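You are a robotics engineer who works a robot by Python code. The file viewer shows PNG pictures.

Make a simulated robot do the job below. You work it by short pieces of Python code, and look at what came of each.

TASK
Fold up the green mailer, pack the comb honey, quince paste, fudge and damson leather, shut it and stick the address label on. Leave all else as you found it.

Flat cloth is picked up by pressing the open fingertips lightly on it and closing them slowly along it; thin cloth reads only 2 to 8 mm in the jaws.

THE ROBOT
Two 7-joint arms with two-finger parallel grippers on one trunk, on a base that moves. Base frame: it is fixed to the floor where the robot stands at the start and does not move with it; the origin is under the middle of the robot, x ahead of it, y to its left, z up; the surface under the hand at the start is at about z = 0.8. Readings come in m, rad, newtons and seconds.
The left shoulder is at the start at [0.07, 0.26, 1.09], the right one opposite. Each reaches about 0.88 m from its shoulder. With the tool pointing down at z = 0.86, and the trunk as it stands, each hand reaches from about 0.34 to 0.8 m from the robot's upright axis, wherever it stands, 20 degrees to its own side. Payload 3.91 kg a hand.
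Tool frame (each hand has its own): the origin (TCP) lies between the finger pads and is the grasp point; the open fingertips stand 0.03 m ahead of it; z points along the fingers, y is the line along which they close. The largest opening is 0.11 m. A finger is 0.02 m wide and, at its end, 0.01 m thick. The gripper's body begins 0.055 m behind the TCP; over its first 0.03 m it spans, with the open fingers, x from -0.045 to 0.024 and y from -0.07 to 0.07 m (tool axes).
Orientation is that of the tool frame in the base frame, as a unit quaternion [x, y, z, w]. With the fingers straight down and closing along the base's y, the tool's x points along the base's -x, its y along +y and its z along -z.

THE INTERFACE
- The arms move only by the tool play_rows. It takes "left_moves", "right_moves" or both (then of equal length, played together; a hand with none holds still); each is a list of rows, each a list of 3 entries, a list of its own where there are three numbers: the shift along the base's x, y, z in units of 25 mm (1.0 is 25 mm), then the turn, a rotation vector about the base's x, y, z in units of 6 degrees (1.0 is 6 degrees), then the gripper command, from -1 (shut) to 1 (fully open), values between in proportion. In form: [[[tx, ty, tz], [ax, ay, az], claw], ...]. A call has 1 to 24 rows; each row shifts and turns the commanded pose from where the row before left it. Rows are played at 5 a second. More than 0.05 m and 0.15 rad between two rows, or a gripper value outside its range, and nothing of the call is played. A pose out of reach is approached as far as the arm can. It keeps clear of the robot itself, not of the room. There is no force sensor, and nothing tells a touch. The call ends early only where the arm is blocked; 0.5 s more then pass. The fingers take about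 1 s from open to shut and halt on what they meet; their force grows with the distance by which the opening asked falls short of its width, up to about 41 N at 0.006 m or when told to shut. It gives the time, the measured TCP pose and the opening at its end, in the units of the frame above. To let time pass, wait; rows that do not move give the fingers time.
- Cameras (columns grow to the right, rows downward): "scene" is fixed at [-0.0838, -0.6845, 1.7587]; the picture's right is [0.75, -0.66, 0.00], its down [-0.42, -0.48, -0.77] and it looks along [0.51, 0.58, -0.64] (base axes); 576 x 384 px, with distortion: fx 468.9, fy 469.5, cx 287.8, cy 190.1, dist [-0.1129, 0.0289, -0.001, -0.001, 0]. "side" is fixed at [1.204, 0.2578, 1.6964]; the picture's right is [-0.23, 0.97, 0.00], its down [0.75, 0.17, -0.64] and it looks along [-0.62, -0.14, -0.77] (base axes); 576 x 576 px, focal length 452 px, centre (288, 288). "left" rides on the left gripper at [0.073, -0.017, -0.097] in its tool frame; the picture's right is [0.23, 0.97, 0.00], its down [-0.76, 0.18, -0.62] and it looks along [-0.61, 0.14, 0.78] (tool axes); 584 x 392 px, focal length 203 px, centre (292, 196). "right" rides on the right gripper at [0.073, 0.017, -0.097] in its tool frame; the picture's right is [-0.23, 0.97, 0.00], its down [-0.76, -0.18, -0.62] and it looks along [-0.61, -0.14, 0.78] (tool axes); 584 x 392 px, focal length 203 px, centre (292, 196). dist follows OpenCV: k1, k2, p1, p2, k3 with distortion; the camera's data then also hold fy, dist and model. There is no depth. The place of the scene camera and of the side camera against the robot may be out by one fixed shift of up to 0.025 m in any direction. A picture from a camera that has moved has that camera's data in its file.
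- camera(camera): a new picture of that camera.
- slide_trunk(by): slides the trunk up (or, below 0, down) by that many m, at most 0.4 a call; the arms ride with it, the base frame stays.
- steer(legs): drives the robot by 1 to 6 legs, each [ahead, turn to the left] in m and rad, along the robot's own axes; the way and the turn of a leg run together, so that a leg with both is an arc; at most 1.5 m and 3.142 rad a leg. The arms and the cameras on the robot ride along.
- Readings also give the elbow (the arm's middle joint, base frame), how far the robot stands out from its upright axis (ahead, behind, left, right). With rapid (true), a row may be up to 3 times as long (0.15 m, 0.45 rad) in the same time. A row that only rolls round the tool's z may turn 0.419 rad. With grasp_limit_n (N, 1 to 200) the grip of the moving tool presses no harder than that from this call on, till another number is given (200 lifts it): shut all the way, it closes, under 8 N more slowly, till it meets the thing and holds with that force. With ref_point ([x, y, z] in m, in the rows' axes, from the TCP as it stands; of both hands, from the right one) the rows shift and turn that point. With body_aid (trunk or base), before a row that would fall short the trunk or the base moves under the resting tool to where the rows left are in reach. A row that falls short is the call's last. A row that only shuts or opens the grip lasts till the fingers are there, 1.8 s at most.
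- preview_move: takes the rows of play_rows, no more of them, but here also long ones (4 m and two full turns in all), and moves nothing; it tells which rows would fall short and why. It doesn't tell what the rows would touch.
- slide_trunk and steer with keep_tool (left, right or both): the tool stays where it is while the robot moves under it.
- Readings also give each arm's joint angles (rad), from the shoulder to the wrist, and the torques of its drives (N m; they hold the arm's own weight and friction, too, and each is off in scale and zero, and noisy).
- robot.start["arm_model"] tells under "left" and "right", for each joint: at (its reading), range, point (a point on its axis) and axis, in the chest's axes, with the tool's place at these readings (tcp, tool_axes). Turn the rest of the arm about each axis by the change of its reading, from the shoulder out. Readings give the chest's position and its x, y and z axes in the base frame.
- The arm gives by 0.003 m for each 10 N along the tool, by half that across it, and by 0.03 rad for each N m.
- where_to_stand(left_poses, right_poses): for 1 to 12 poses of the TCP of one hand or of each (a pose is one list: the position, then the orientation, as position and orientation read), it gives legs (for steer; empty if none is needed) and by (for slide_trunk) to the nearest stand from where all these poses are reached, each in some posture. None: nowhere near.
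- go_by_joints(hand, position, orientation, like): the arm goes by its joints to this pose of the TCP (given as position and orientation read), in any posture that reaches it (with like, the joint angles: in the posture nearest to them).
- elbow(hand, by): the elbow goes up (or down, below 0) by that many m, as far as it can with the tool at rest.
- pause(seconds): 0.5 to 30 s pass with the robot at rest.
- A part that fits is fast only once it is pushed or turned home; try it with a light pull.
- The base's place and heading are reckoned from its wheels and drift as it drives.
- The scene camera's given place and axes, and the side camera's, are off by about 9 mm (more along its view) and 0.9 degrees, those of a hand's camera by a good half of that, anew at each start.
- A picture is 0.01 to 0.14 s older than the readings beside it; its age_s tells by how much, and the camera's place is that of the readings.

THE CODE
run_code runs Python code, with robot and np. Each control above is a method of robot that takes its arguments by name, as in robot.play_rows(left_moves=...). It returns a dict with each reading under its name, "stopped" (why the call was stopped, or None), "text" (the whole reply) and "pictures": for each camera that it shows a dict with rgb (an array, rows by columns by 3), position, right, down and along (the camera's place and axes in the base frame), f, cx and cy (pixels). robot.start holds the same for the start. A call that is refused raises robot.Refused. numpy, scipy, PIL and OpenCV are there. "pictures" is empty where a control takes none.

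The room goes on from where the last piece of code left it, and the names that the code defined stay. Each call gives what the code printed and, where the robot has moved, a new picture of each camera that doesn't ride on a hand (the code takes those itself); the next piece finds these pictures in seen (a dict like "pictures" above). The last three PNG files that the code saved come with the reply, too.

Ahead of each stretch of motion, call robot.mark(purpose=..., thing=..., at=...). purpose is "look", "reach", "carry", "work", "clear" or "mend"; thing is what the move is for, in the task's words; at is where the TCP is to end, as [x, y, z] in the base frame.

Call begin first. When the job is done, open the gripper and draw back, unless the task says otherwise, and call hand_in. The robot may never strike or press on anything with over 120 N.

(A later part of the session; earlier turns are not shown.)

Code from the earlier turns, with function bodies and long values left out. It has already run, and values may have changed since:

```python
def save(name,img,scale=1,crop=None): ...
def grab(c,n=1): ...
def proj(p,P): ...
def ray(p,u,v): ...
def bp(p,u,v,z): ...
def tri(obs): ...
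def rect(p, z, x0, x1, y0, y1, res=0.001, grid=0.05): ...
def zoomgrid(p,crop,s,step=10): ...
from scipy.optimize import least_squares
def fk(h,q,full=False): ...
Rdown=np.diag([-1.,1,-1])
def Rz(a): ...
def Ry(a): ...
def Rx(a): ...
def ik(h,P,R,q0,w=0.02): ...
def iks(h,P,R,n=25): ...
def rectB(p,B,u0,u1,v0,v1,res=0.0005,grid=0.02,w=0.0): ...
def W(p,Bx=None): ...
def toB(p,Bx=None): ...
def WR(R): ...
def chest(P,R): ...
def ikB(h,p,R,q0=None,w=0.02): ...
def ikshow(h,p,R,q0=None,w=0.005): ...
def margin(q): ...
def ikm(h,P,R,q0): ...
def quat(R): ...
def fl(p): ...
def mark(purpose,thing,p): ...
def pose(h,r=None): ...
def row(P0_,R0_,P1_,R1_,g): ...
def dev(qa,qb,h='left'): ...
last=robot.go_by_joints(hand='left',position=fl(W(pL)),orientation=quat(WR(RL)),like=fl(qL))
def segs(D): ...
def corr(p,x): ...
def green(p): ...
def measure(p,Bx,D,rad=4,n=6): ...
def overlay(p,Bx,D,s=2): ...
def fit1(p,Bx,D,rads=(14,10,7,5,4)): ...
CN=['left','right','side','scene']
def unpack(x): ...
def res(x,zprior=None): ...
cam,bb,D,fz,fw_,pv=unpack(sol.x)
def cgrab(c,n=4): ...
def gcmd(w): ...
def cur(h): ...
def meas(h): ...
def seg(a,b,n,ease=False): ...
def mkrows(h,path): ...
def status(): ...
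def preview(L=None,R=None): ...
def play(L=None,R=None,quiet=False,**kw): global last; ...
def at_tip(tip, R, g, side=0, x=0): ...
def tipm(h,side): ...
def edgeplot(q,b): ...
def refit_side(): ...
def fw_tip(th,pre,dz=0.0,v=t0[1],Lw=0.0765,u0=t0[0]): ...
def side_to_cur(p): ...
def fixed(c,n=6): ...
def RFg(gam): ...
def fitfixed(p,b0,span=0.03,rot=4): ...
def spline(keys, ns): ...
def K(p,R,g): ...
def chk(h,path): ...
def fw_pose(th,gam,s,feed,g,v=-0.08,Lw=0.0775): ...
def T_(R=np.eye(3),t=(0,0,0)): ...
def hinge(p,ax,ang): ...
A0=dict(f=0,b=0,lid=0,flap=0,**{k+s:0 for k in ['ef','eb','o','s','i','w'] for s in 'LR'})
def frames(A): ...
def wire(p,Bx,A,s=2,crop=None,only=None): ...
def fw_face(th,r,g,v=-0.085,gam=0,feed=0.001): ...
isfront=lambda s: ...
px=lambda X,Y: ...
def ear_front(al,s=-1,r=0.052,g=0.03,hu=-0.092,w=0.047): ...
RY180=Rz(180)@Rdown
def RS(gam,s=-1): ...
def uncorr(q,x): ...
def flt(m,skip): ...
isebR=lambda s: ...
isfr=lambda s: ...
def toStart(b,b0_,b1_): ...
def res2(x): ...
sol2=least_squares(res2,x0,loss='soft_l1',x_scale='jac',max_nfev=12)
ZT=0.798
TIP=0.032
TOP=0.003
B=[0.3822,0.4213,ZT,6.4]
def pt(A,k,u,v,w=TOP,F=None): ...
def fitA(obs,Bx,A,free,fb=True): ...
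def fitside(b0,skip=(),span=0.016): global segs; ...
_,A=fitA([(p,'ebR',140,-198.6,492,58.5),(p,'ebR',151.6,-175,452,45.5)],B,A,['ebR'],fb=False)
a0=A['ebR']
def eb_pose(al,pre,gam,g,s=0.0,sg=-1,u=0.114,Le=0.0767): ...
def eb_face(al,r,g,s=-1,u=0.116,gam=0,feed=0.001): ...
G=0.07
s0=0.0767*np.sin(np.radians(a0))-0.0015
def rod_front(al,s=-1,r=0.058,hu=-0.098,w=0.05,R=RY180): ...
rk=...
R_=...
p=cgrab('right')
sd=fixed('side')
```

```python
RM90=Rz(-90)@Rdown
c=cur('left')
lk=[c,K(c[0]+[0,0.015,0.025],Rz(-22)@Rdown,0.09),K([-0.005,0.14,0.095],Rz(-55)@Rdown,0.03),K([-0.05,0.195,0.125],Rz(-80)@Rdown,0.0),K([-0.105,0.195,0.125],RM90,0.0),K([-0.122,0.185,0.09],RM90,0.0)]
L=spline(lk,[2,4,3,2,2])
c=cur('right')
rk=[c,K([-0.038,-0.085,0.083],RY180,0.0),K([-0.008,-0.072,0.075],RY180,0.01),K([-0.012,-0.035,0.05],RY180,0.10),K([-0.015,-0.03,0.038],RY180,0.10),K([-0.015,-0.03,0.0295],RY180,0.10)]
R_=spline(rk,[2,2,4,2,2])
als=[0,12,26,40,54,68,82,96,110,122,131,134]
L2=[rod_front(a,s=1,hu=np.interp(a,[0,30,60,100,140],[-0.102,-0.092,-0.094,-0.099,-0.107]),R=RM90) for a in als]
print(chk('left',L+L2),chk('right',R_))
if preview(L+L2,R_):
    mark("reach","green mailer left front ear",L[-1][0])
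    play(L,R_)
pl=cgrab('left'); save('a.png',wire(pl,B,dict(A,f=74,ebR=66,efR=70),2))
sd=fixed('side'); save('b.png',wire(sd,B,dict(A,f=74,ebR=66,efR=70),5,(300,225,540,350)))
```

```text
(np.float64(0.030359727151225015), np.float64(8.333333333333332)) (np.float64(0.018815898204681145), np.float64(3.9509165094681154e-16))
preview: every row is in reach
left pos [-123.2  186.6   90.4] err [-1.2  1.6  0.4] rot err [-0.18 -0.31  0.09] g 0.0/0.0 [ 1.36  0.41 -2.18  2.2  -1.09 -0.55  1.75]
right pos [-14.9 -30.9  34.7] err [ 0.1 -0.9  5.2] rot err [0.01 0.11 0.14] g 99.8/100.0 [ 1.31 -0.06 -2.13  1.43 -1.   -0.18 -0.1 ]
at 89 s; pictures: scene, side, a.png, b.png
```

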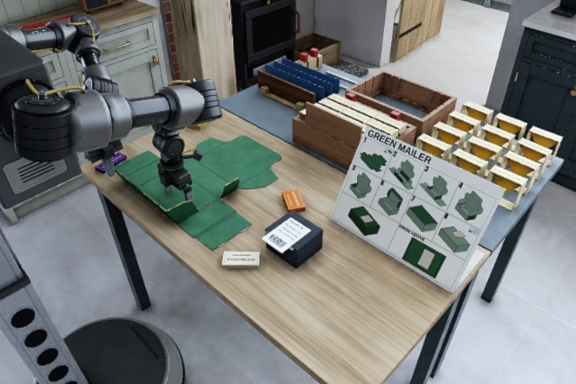

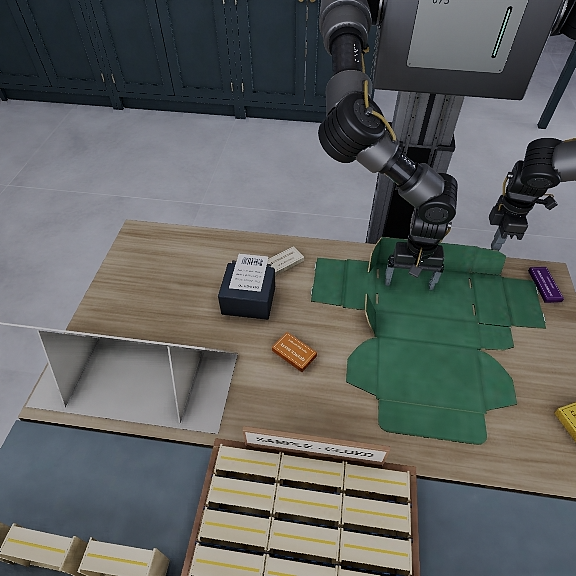

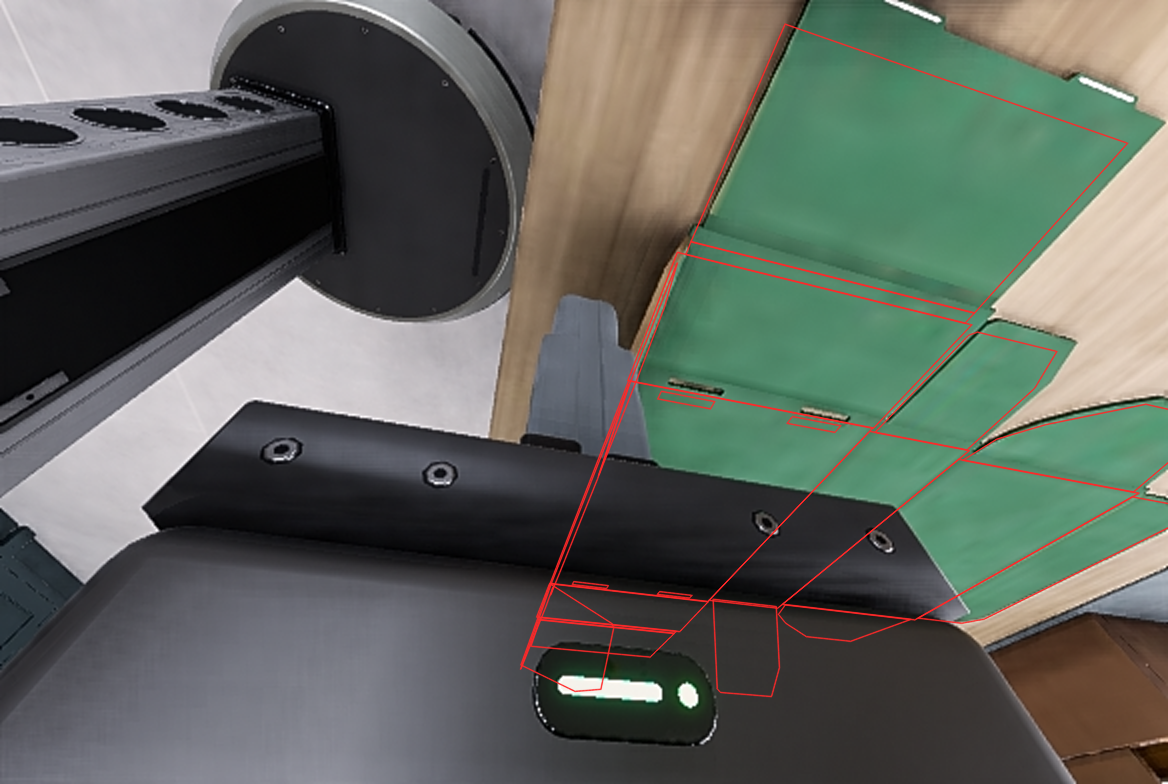

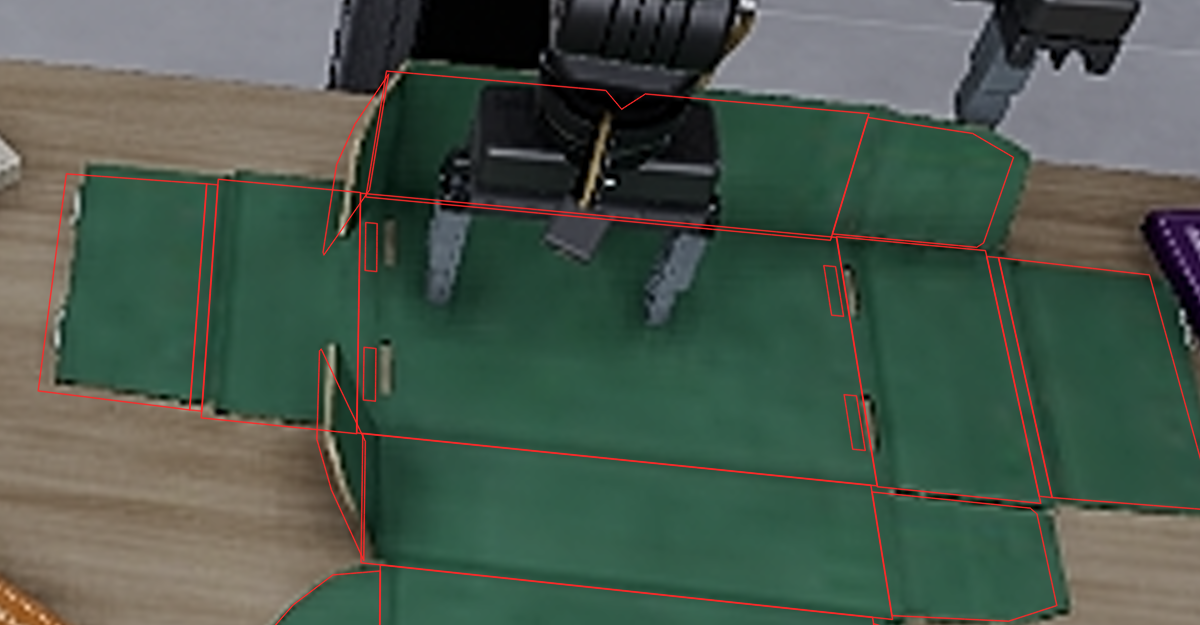

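```python
B=fitside([*W([0,0.009,0]),B[3]],[isfr,isebR])
print(fit1(cgrab('left'),[B[0],B[1],0.801,B[3]],D,rads=(6,4)))
als=[0,12,26,40,54,68,82,96,110,122,130,133]
L2=[rod_front(a,s=1,hu=np.interp(a,[0,30,60,100,140],[-0.102,-0.092,-0.094,-0.099,-0.107]),R=RM90) for a in als]
if preview(L2):
    mark("work","green mailer left front ear",L2[-1][0])
    play(L2)
pl=cgrab('left'); save('a.png',wire(pl,B,dict(A,f=66,ebR=66,efR=72,efL=135),2))
sd=fixed('side'); save('b.png',wire(sd,B,dict(A,f=66,ebR=66,efR=72,efL=135),5,(300,225,550,350)))
```

```text
(array([0.3796, 0.4295, 0.8011, 5.3991]), 119, np.float64(0.25447135247996683))
(array([0.3807, 0.4319, 0.8011, 5.158 ]), 52, np.float64(0.4364911780868786))
preview: every row is in reach
left pos [-54.3  93.2  81.9] err [-1.8 -0.7 -0.1] rot err [-0.09 -0.24  0.12] g 0.0/0.0 [ 1.36  0.23 -2.08  1.88 -1.09 -0.36  1.64]
right pos [-12.5 -39.6  34.7] err [ 0.1 -0.9  5.2] rot err [0.   0.11 0.14] g 99.8/100.0 [ 1.3  -0.06 -2.13  1.42 -0.99 -0.18 -0.11]
at 92 s; pictures: scene, side, a.png, b.png
```

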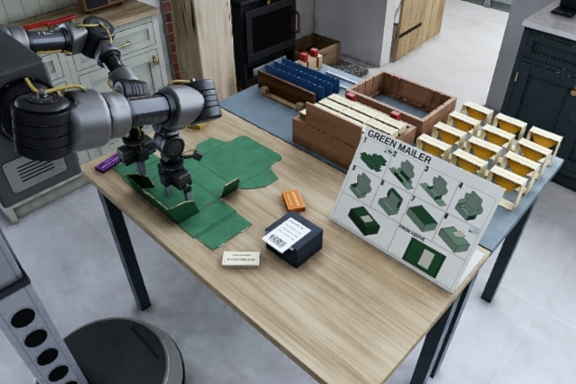

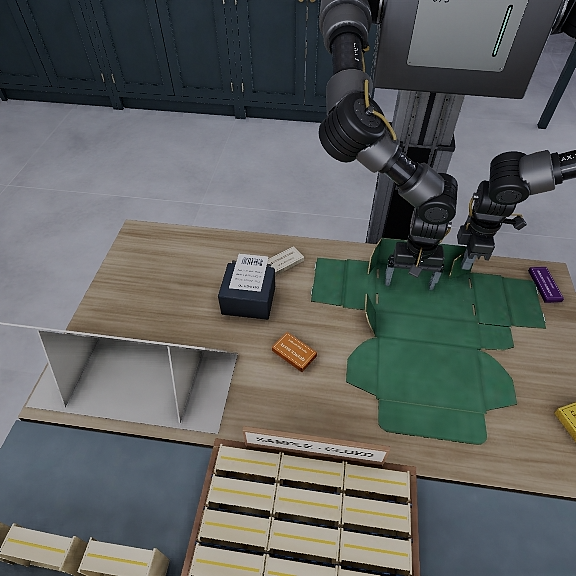

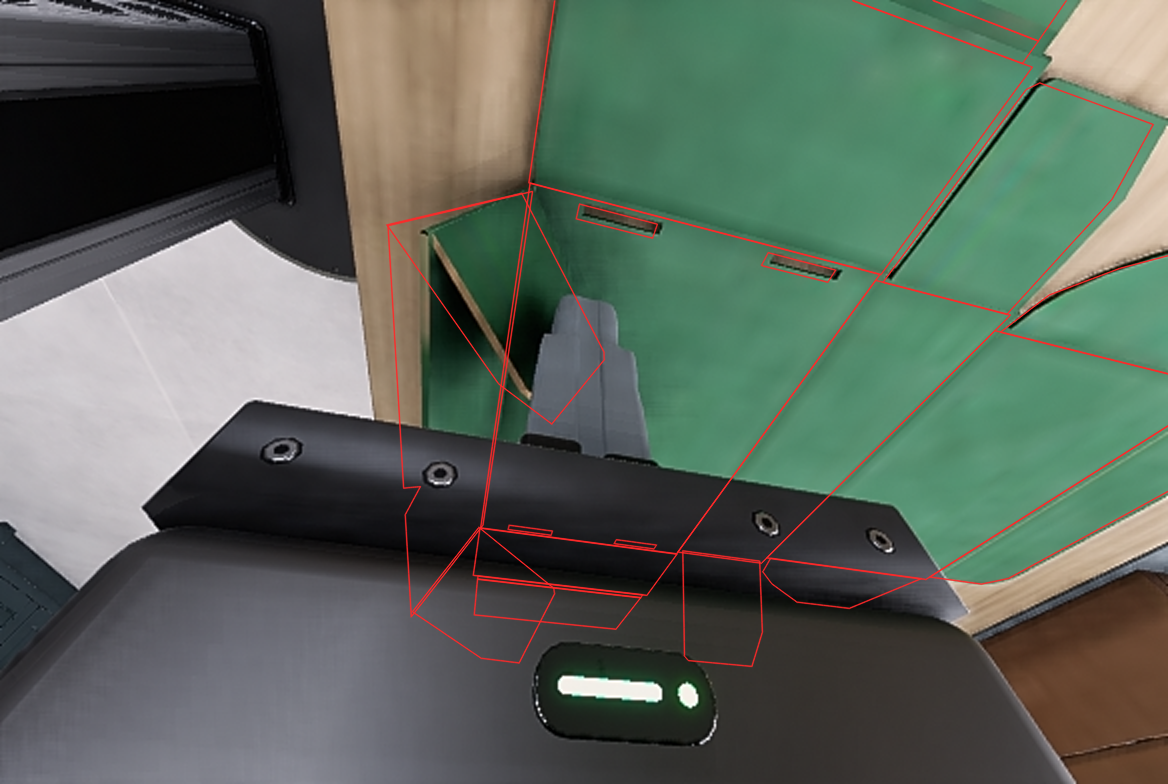

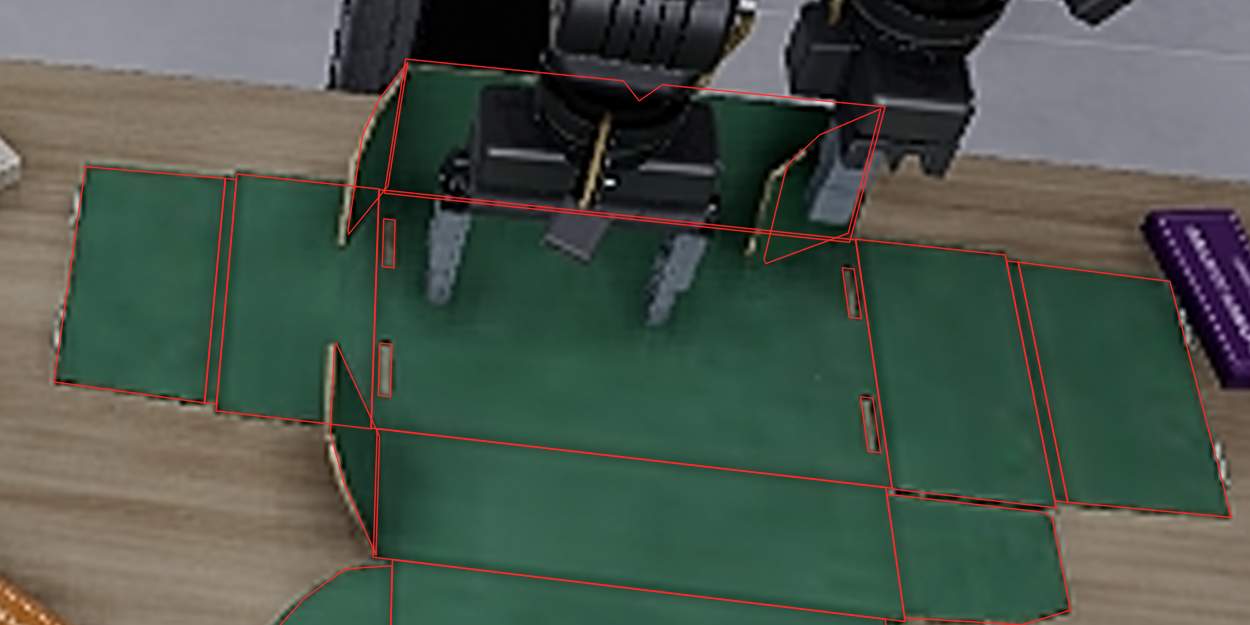

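```python
B=[0.3802,0.4303,ZT,5.3]
G=0.07
c=cur('left')
rk=[c,K([-0.035,0.14,0.082],Rz(-112)@Rdown,0.0),K([0.02,0.172,0.078],Rz(-138)@Rdown,0.02),at_tip([0.114,0.211,0.012],RS(7,1),G,-1),at_tip([0.114,0.208,-0.002],RS(7,1),G,-1)]
L=spline(rk,[3,3,6,2])
print(chk('left',L))
if preview(L):
    mark("reach","green mailer left back ear",L[-1][0])
    play(L)
print(tipm('left',-1),tipm('left',1),last['left_joint torques'])
A=dict(A,f=72,ebR=66,efR=72,efL=72)
pl=cgrab('left'); save('a.png',wire(pl,B,A,3,(100,40,450,260)))
```

```text
(np.float64(0.02393163699904093), np.float64(8.666666666666668))
preview: every row is in reach
Traceback (most recent call last):
  File "code58", line 10, in <module>
    play(L)
    ~~~~^^^
  File "code17", line 43, in play
    last=robot.play_rows(**a,**kw)
Refused: row 4 steps farther than a row can; nothing moved
at 92 s; pictures: scene, side
```

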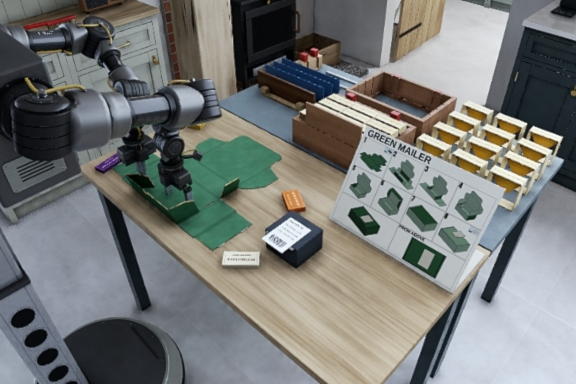

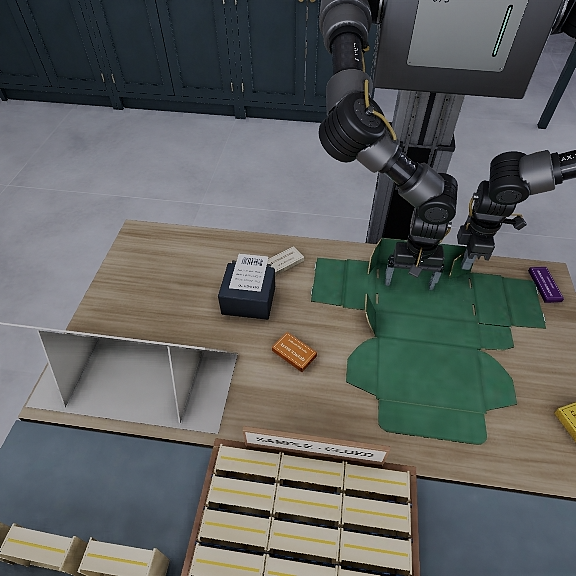

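```python
rk=[c,K([-0.035,0.14,0.082],Rz(-113)@Rdown,0.0),K([0.02,0.172,0.078],Rz(-136)@Rdown,0.02),at_tip([0.114,0.211,0.012],RS(7,1),G,-1),at_tip([0.114,0.208,-0.002],RS(7,1),G,-1)]
L=spline(rk,[3,3,6,2])
print(chk('left',L))
play(L)
print(tipm('left',-1),tipm('left',1),last['left_joint torques'])
A=dict(A,f=72,ebR=66,efR=72,efL=72)
pl=cgrab('left'); save('a.png',wire(pl,B,A,3,(100,40,450,260)))
```

```text
(np.float64(0.02393163699904093), np.float64(7.699687476586972))
left pos [113.3 179.7  37.1] err [-0.7  2.5  3.1] rot err [ 0.57 -0.05 -0.01] g 70.3/70.0 [ 1.37  0.33 -2.18  1.24 -0.78  0.08 -0.56]
right pos [-13.2 -40.4  34.7] err [ 0.1 -0.9  5.2] rot err [0.   0.   0.14] g 99.8/100.0 [ 1.31 -0.06 -2.13  1.43 -1.   -0.18 -0.1 ]
[0.1133 0.211  0.0014] [0.1133 0.1412 0.0092] [28.59, -0.55, 5.44, -0.34, 0.53, 0.08, -0.06]
at 95 s; pictures: scene, side, a.png
```

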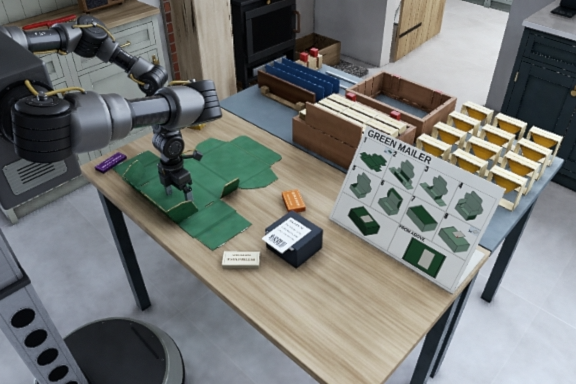

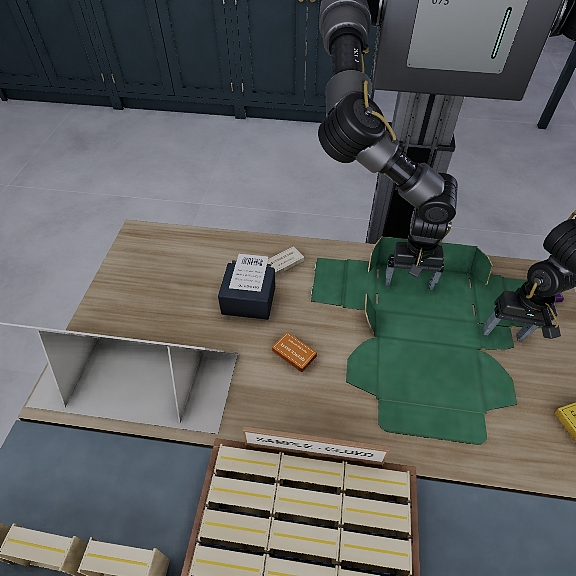

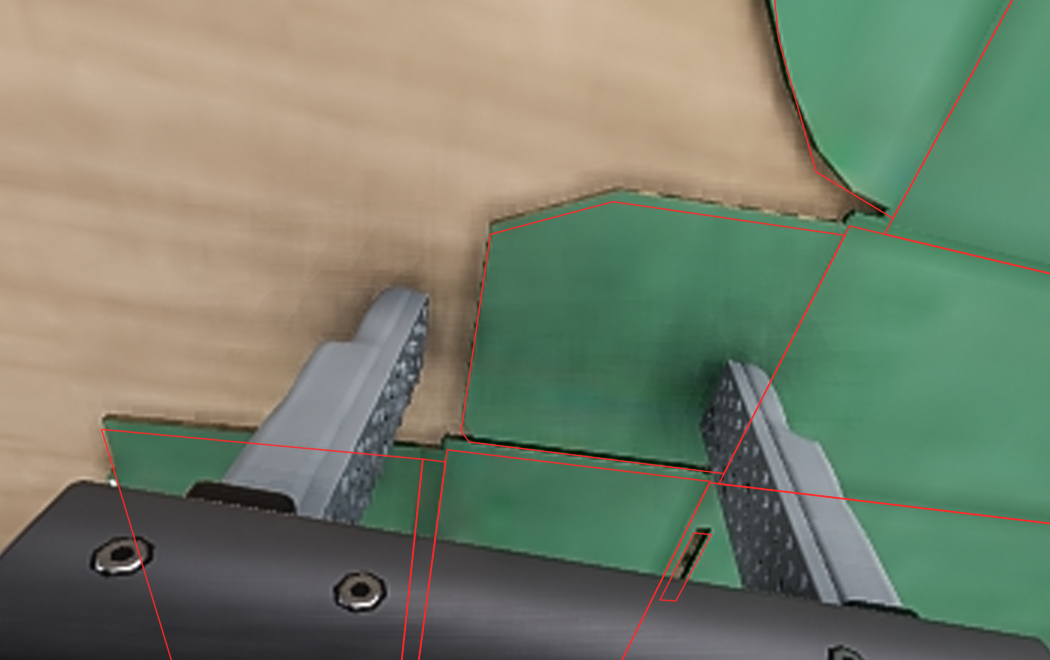

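```python
G=0.10
e=lambda al,pre,gam,g,s:eb_pose(al,pre,gam,g,s,sg=1,u=0.116)
L=[e(0,-0.009,5,0.09,0.0015),e(0,-0.007,3.8,G,0.0015),e(0,-0.004,3.8,G,0.0015),e(0,0.001,3.8,G,0.0015),e(0,0.0045,3.8,G,0.0015),e(0.5,0.005,3.8,G,0)]
L+=[e(al,pre,gam,G,s) for al,pre,gam,s in [(4,0.005,4,0),(10,0.005,5,0),(17,0.005,7,0),(24,0.005,10,0.0005),(32,0.005,13,0.001),(40,0.005,15,0.002),(48,0.005,15,0.004),(55,0.005,15,0.006)]]
print(chk('left',L))
if preview(L):
    mark("work","green mailer left back ear",L[-1][0])
    play(L)
print(tipm('left',-1),last['left_joint torques'])
pl=cgrab('left'); save('a.png',wire(pl,B,dict(A,ebL=55),3,(100,40,450,260)))
```

```text
(np.float64(0.011805211812246544), np.float64(3.0000000000000027))
preview: every row is in reach
left pos [115.6 126.1 105.2] err [-0.4  5.4  3.7] rot err [1.78 0.05 0.12] g 101.0/100.0 [ 1.46  0.35 -2.06  1.39 -0.83  0.1  -0.48]
right pos [-13.2 -40.4  34.7] err [ 0.1 -0.9  5.2] rot err [0.   0.   0.14] g 99.8/100.0 [ 1.31 -0.05 -2.13  1.43 -1.   -0.18 -0.1 ]
[0.1155 0.1679 0.0625] [27.44, -6.51, 9.31, 0.89, 3.25, 0.52, -0.08]
at 98 s; pictures: scene, side, a.png
```

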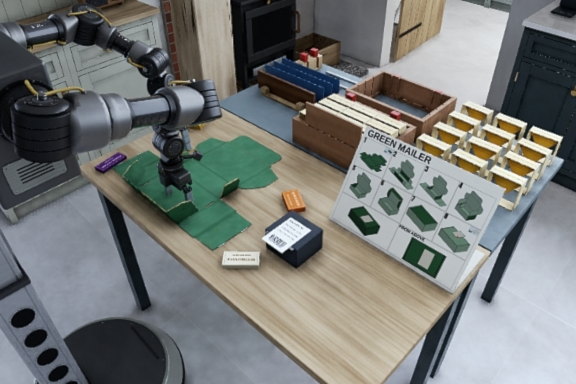

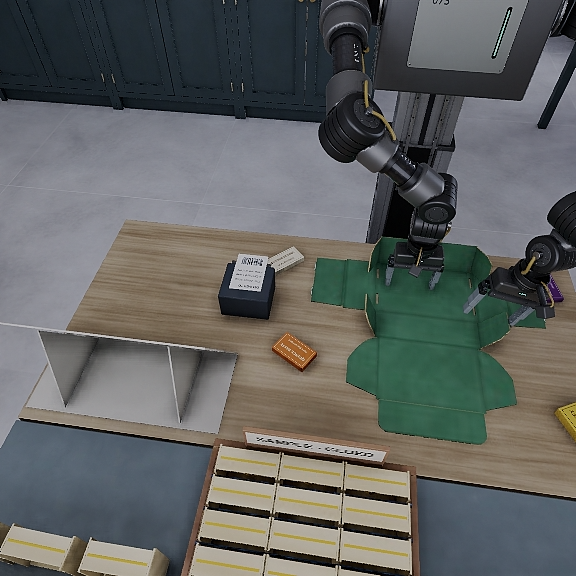

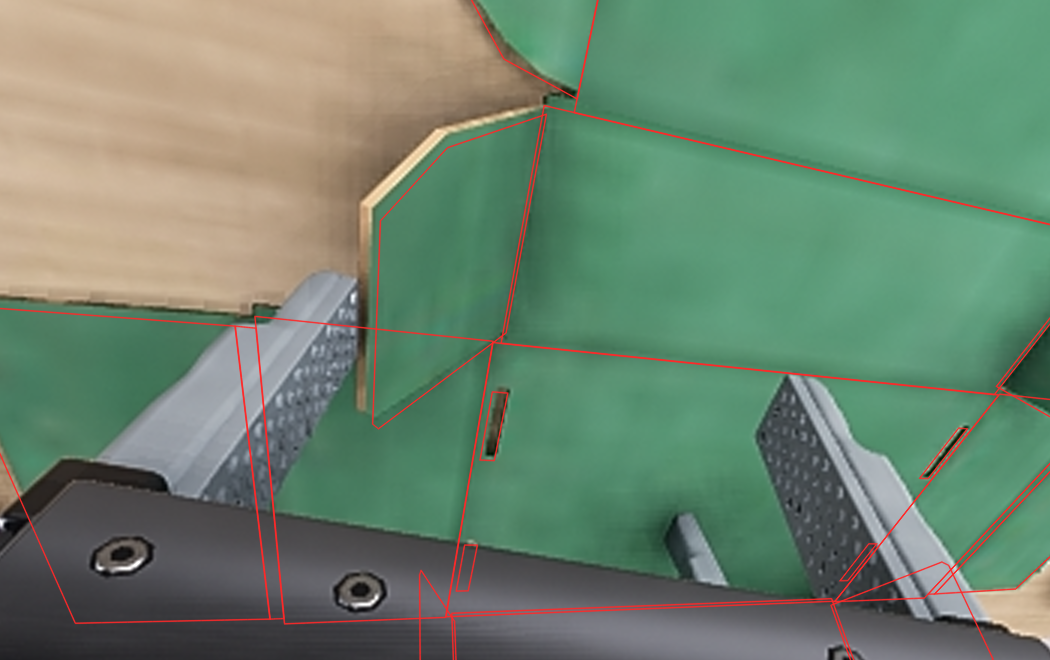

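```python
def eb_end(al,r,gam,g,u=0.117):
    a=np.radians(al); return at_tip([u,0.122+r*np.cos(a),0.0015+r*np.sin(a)],RS(gam,1),g,-1)
L=[eb_end(al,0.0715,15,G) for al in [60,69,79,89,99,109,119,128,134,135]]
print(chk('left',L))
if preview(L):
    mark("work","green mailer left back ear",L[-1][0])
    play(L)
print(tipm('left',-1),last['left_joint torques'])
pl=cgrab('left'); save('a.png',wire(pl,B,dict(A,ebL=134),3,(60,0,450,260)))
```

```text
(np.float64(0.012463271212915187), np.float64(0.0))
preview: every row is in reach
left pos [116.6  32.9  94.1] err [-0.4  1.4 -1.8] rot err [ 0.29  0.21 -0.13] g 100.3/100.0 [ 1.4   0.16 -2.02  1.25 -0.84  0.1  -0.42]
right pos [-13.1 -40.4  34.7] err [ 0.2 -0.9  5.2] rot err [0.   0.11 0.14] g 99.8/100.0 [ 1.31 -0.06 -2.13  1.44 -1.   -0.18 -0.1 ]
[0.1166 0.0732 0.0504] [34.5, 0.06, 7.9, -0.17, 0.59, -0.03, -0.08]
at 101 s; pictures: scene, side, a.png
```

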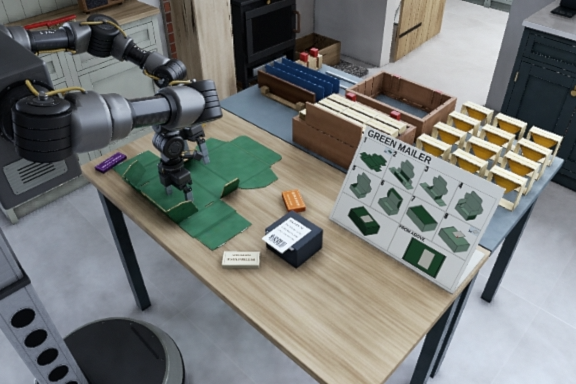

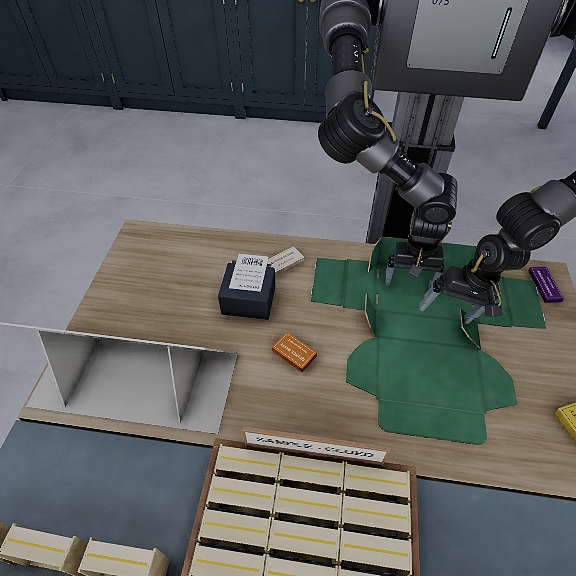

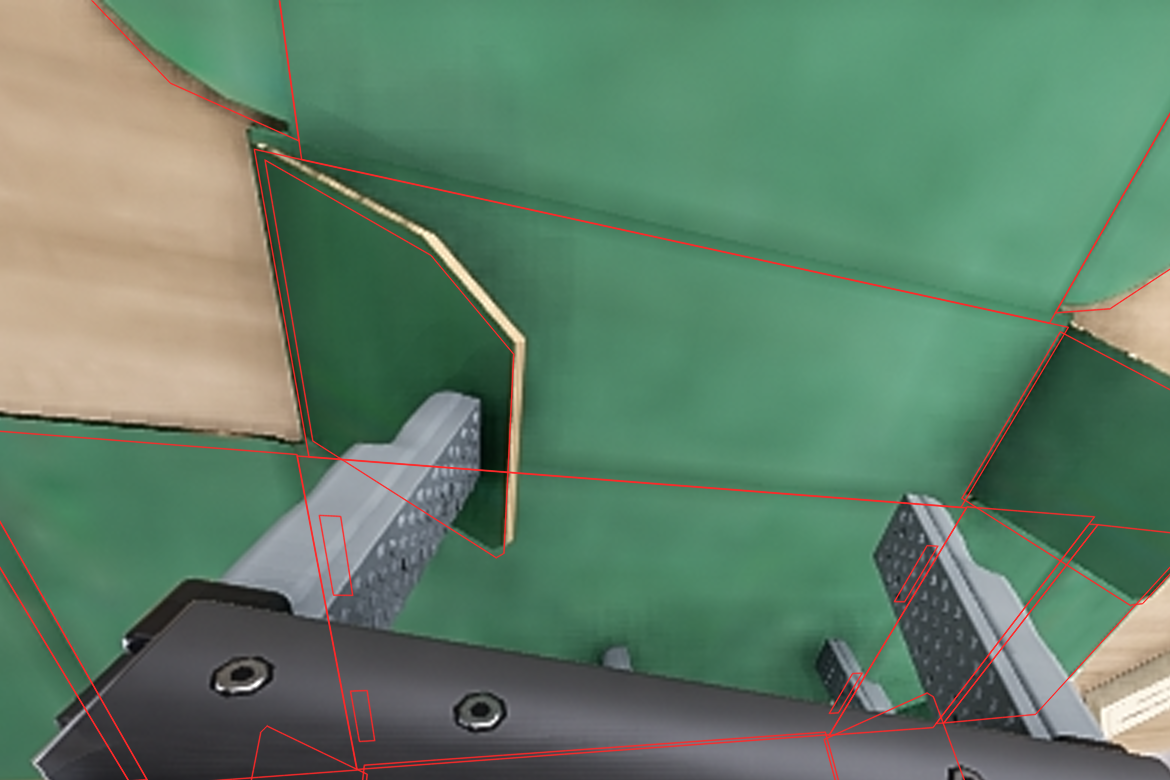

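```python
B=[0.3812,0.4303,ZT,5.3]
def bw_pose(th,tilt,g=0.0,a=0.05,s=0.058,d=0.016,v=0.122):
    t=np.radians(th); R=Ry(tilt)@RY180
    C_=np.array([0.081+a*np.cos(t)-s*np.sin(t),v,0.0015+a*np.sin(t)+s*np.cos(t)])
    return at_tip(C_+d*R[:,2],R,g)
k2=bw_pose(0,12,0.016)
L=spline([cur('left'),at_tip([0.122,0.108,0.052],Ry(6)@RS(7,1),0.06,-1),k2],[4,4])+[bw_pose(0,12,0.0)]
print(chk('left',L))
TH=[3,8,14,21,28,35,42,49,56,63,70,77,83,87]
L2=[bw_pose(t,12-32*t/87) for t in TH]
if preview(L+L2):
    mark("reach","green mailer left back ear",L[-1][0])
    play(L,grasp_limit_n=12)
print(last['left_joint torques'])
pl=cgrab('left'); save('a.png',wire(pl,B,dict(A,ebL=90),3,(100,0,490,260)))
```

```text
(np.float64(0.014042131524867297), np.float64(2.4992684399684904))
preview: every row is in reach
left pos [133.6 121.7  74. ] err [-0.7 -0.3 -1.2] rot err [ 0.09  0.07 -0.12] g 2.3/0.0 [ 1.4  -0.   -2.28  0.8  -1.04  0.5  -0.62]
right pos [-14.2 -40.2  34.7] err [ 0.1 -0.8  5.2] rot err [0.   0.   0.14] g 99.8/100.0 [ 1.31 -0.06 -2.13  1.43 -1.   -0.18 -0.1 ]
[36.82, 0.0, 4.24, -2.87, 0.13, -0.23, -0.07]
at 108 s; pictures: scene, side, a.png
```

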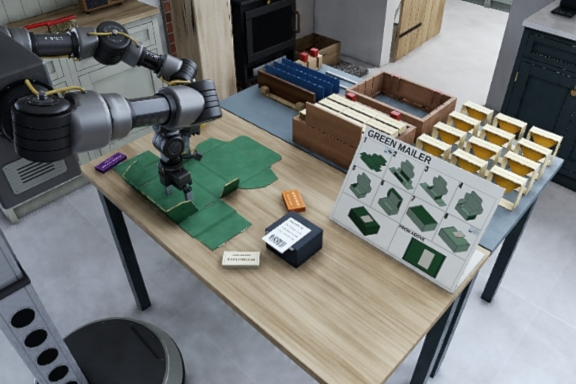

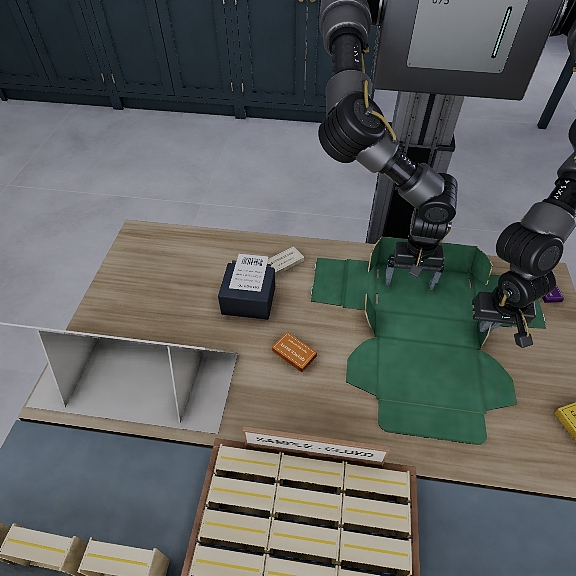

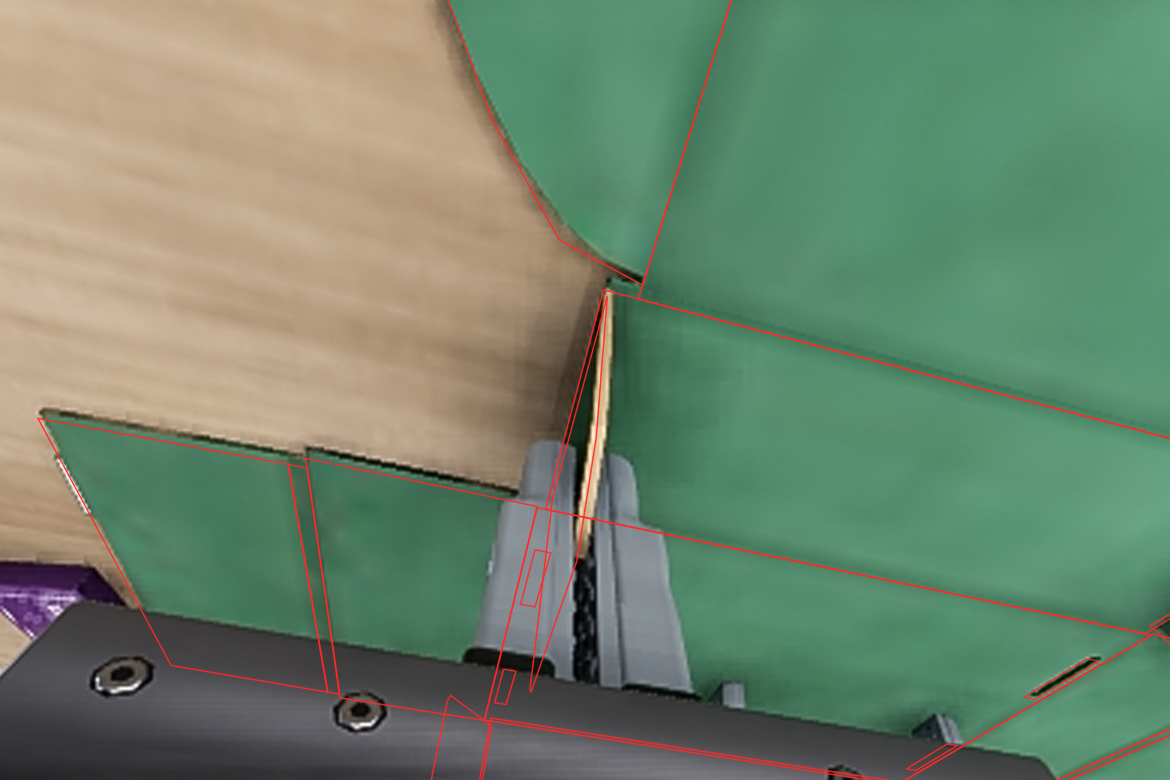

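```python
mark("work","green mailer back wall",L2[7][0])
play(L2[:8])
print(last['left_joint torques'])
pl=cgrab('left'); save('a.png',wire(pl,B,dict(A,ebL=90,b=49),2))
sc=fixed('scene'); save('b.png',wire(sc,B,dict(A,ebL=90,b=49),4,(80,60,320,260)))
```

```text
left pos [ 70.4 123.3  93. ] err [ 2.   1.3 -0.2] rot err [ 0.12 -0.64  0.56] g 2.6/0.0 [ 1.47  0.26 -2.12  1.6  -0.97 -0.23 -0.22]
right pos [-16.3 -38.8  35.6] err [-2.   0.6  6.1] rot err [0.13 0.34 0.94] g 99.8/100.0 [ 1.31 -0.06 -2.13  1.43 -1.   -0.18 -0.12]
[27.79, -3.23, 7.61, 2.2, 0.38, 1.04, -0.25]
at 110 s; pictures: scene, side, a.png, b.png
```

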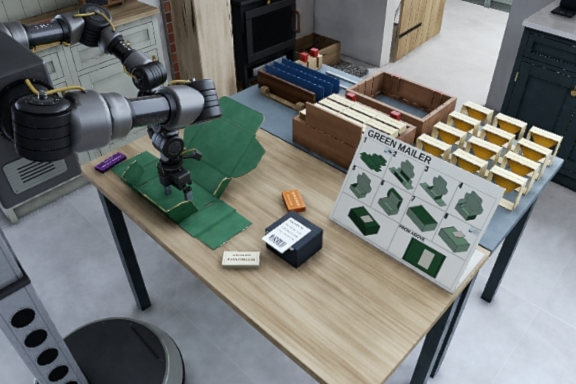

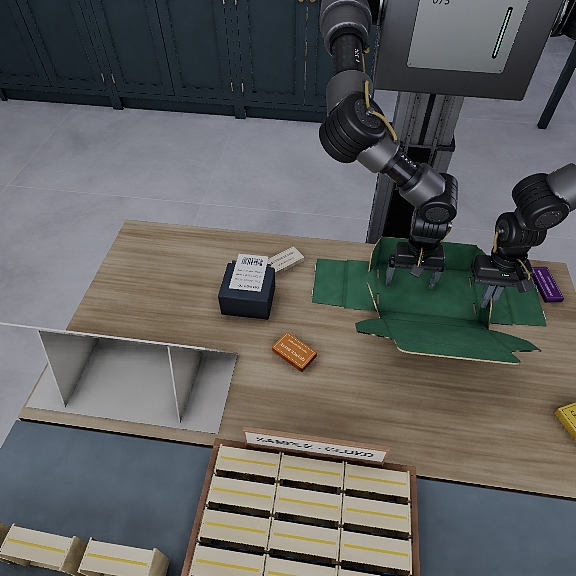

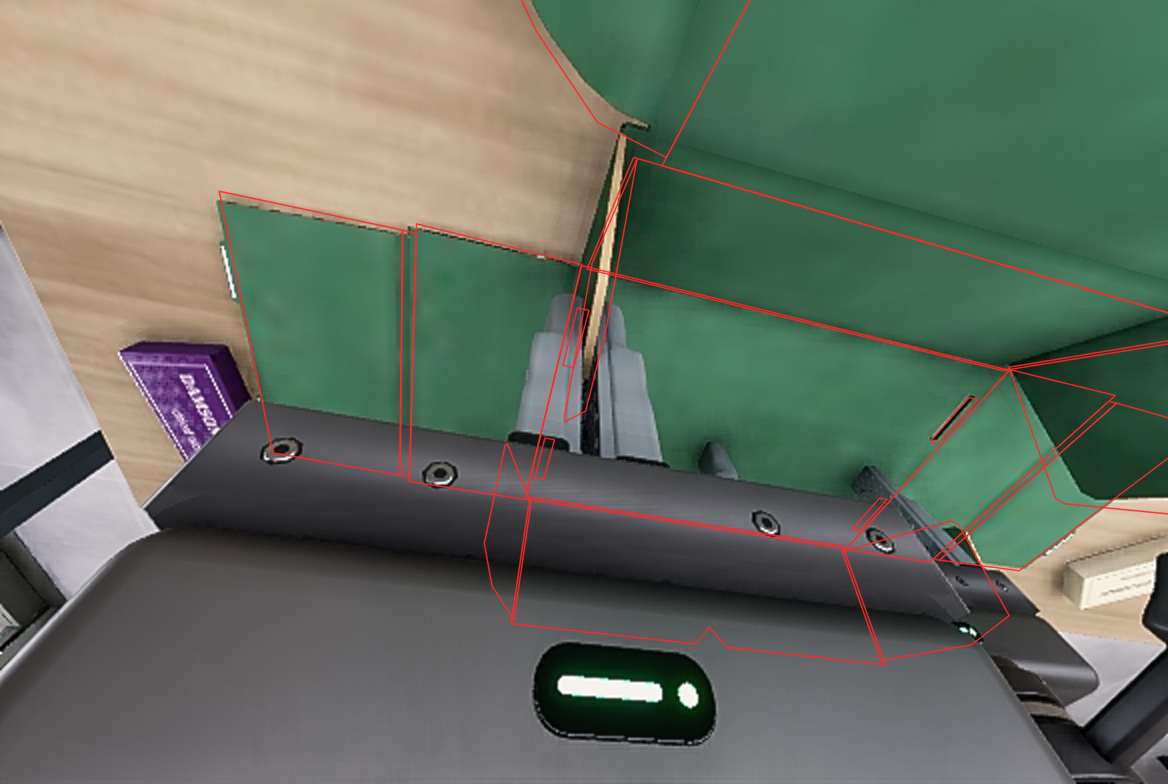

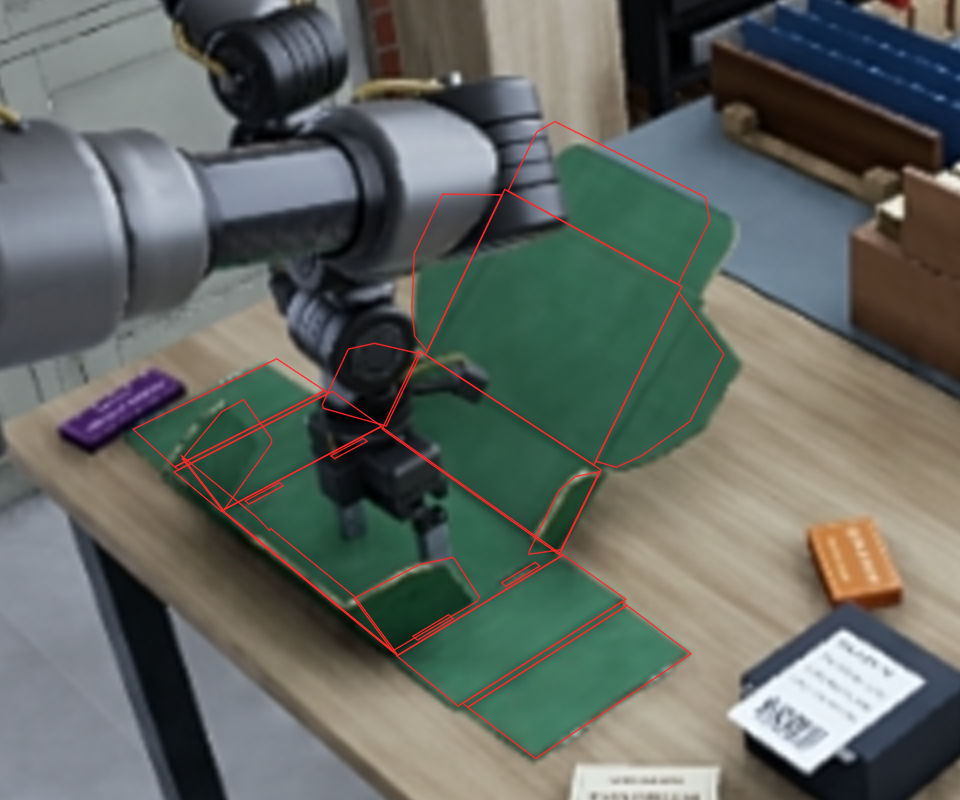

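```python
h=lambda X,Y:(X/2,Y/2)
Bn,A2=fitA([(pl,'iL',75,283.4,*h(217,201)),(pl,'oL',81.5,201.5,*h(411,229)),(pl,'base',81,123,*h(582,264)),(pl,'base',81,-123,*h(1010,366)),(pl,'base',60,-119,*h(972,397)),(pl,'base',26,-119,*h(934,440)),(pl,'b',157.5,122,*h(623,128))],B,dict(A,ebL=90,b=44),['b'])
isback=lambda s: max(s[0][0],s[1][0])>0.08
Bs_=fitside(B,[isfr,isback],span=0.008)
p_,R_m,g_=meas('left'); C_=W(p_+(TIP-0.016)*R_m[:,2]); C_=toB(C_,Bn)-[0.081,0,0.0015]; t=np.radians(A2['b'])
print('a,s',C_[0]*np.cos(t)+C_[2]*np.sin(t),-C_[0]*np.sin(t)+C_[2]*np.cos(t),C_)
```

```text
[0.3817 0.4315 0.798  6.2417] {'b': 40.5} [-0.8 -0.5 -0.1 -0.1 -1.1  2.1 -1.8 -0.5  0.8 -1.3  0.4 -0.6  1.7  0.2]
(array([0.3757, 0.4309, 0.7996, 6.3096]), 50, np.float64(0.2466245820772872))
a,s 0.0435077280065287 0.06226825780458267 [-0.0073  0.121   0.0756]
at 110 s; pictures: none, as the robot has not moved
```

```python
B=[0.3785,0.431,ZT,6.25]
TH=np.array([51,58,65,72,78,83,87,89])
L2=[bw_pose(t,np.interp(t,[43,89],[-6,-20]),a=np.interp(t,[43,89],[0.046,0.041]),s=np.interp(t,[43,89],[0.061,0.061])) for t in TH]
print(cur('left')[0],L2[0][0],chk('left',L2))
if preview(L2):
    mark("work","green mailer back wall",L2[-1][0])
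    play(L2)
print(last['left_joint torques'])
pl=cgrab('left'); save('a.png',wire(pl,B,dict(A,ebL=90,b=89),2))
sc=fixed('scene'); save('b.png',wire(sc,B,dict(A,ebL=90,b=89),4,(80,30,320,260)))
pr=cgrab('right'); save('c.png',wire(pr,B,dict(A,ebL=90,b=89),2))
```

```text
[0.073  0.1199 0.0932] [0.0596 0.122  0.0908] (np.float64(0.0137076732628561), np.float64(2.5921260636893013))
preview: every row is in reach
left pos [ 15.7 122.   60.9] err [0.4 0.  2.3] rot err [-0.16 -0.18 -0.11] g 2.5/0.0 [ 1.36  0.26 -2.19  1.84 -0.95 -0.72 -0.01]
right pos [-14.4 -39.5  35.6] err [-2.1  0.6  6.1] rot err [0.13 0.22 0.94] g 99.8/100.0 [ 1.31 -0.06 -2.13  1.43 -1.   -0.18 -0.12]
[23.23, -1.19, 5.89, 1.08, 0.12, 0.21, -0.1]
at 112 s; pictures: scene, side, a.png, b.png, c.png
```

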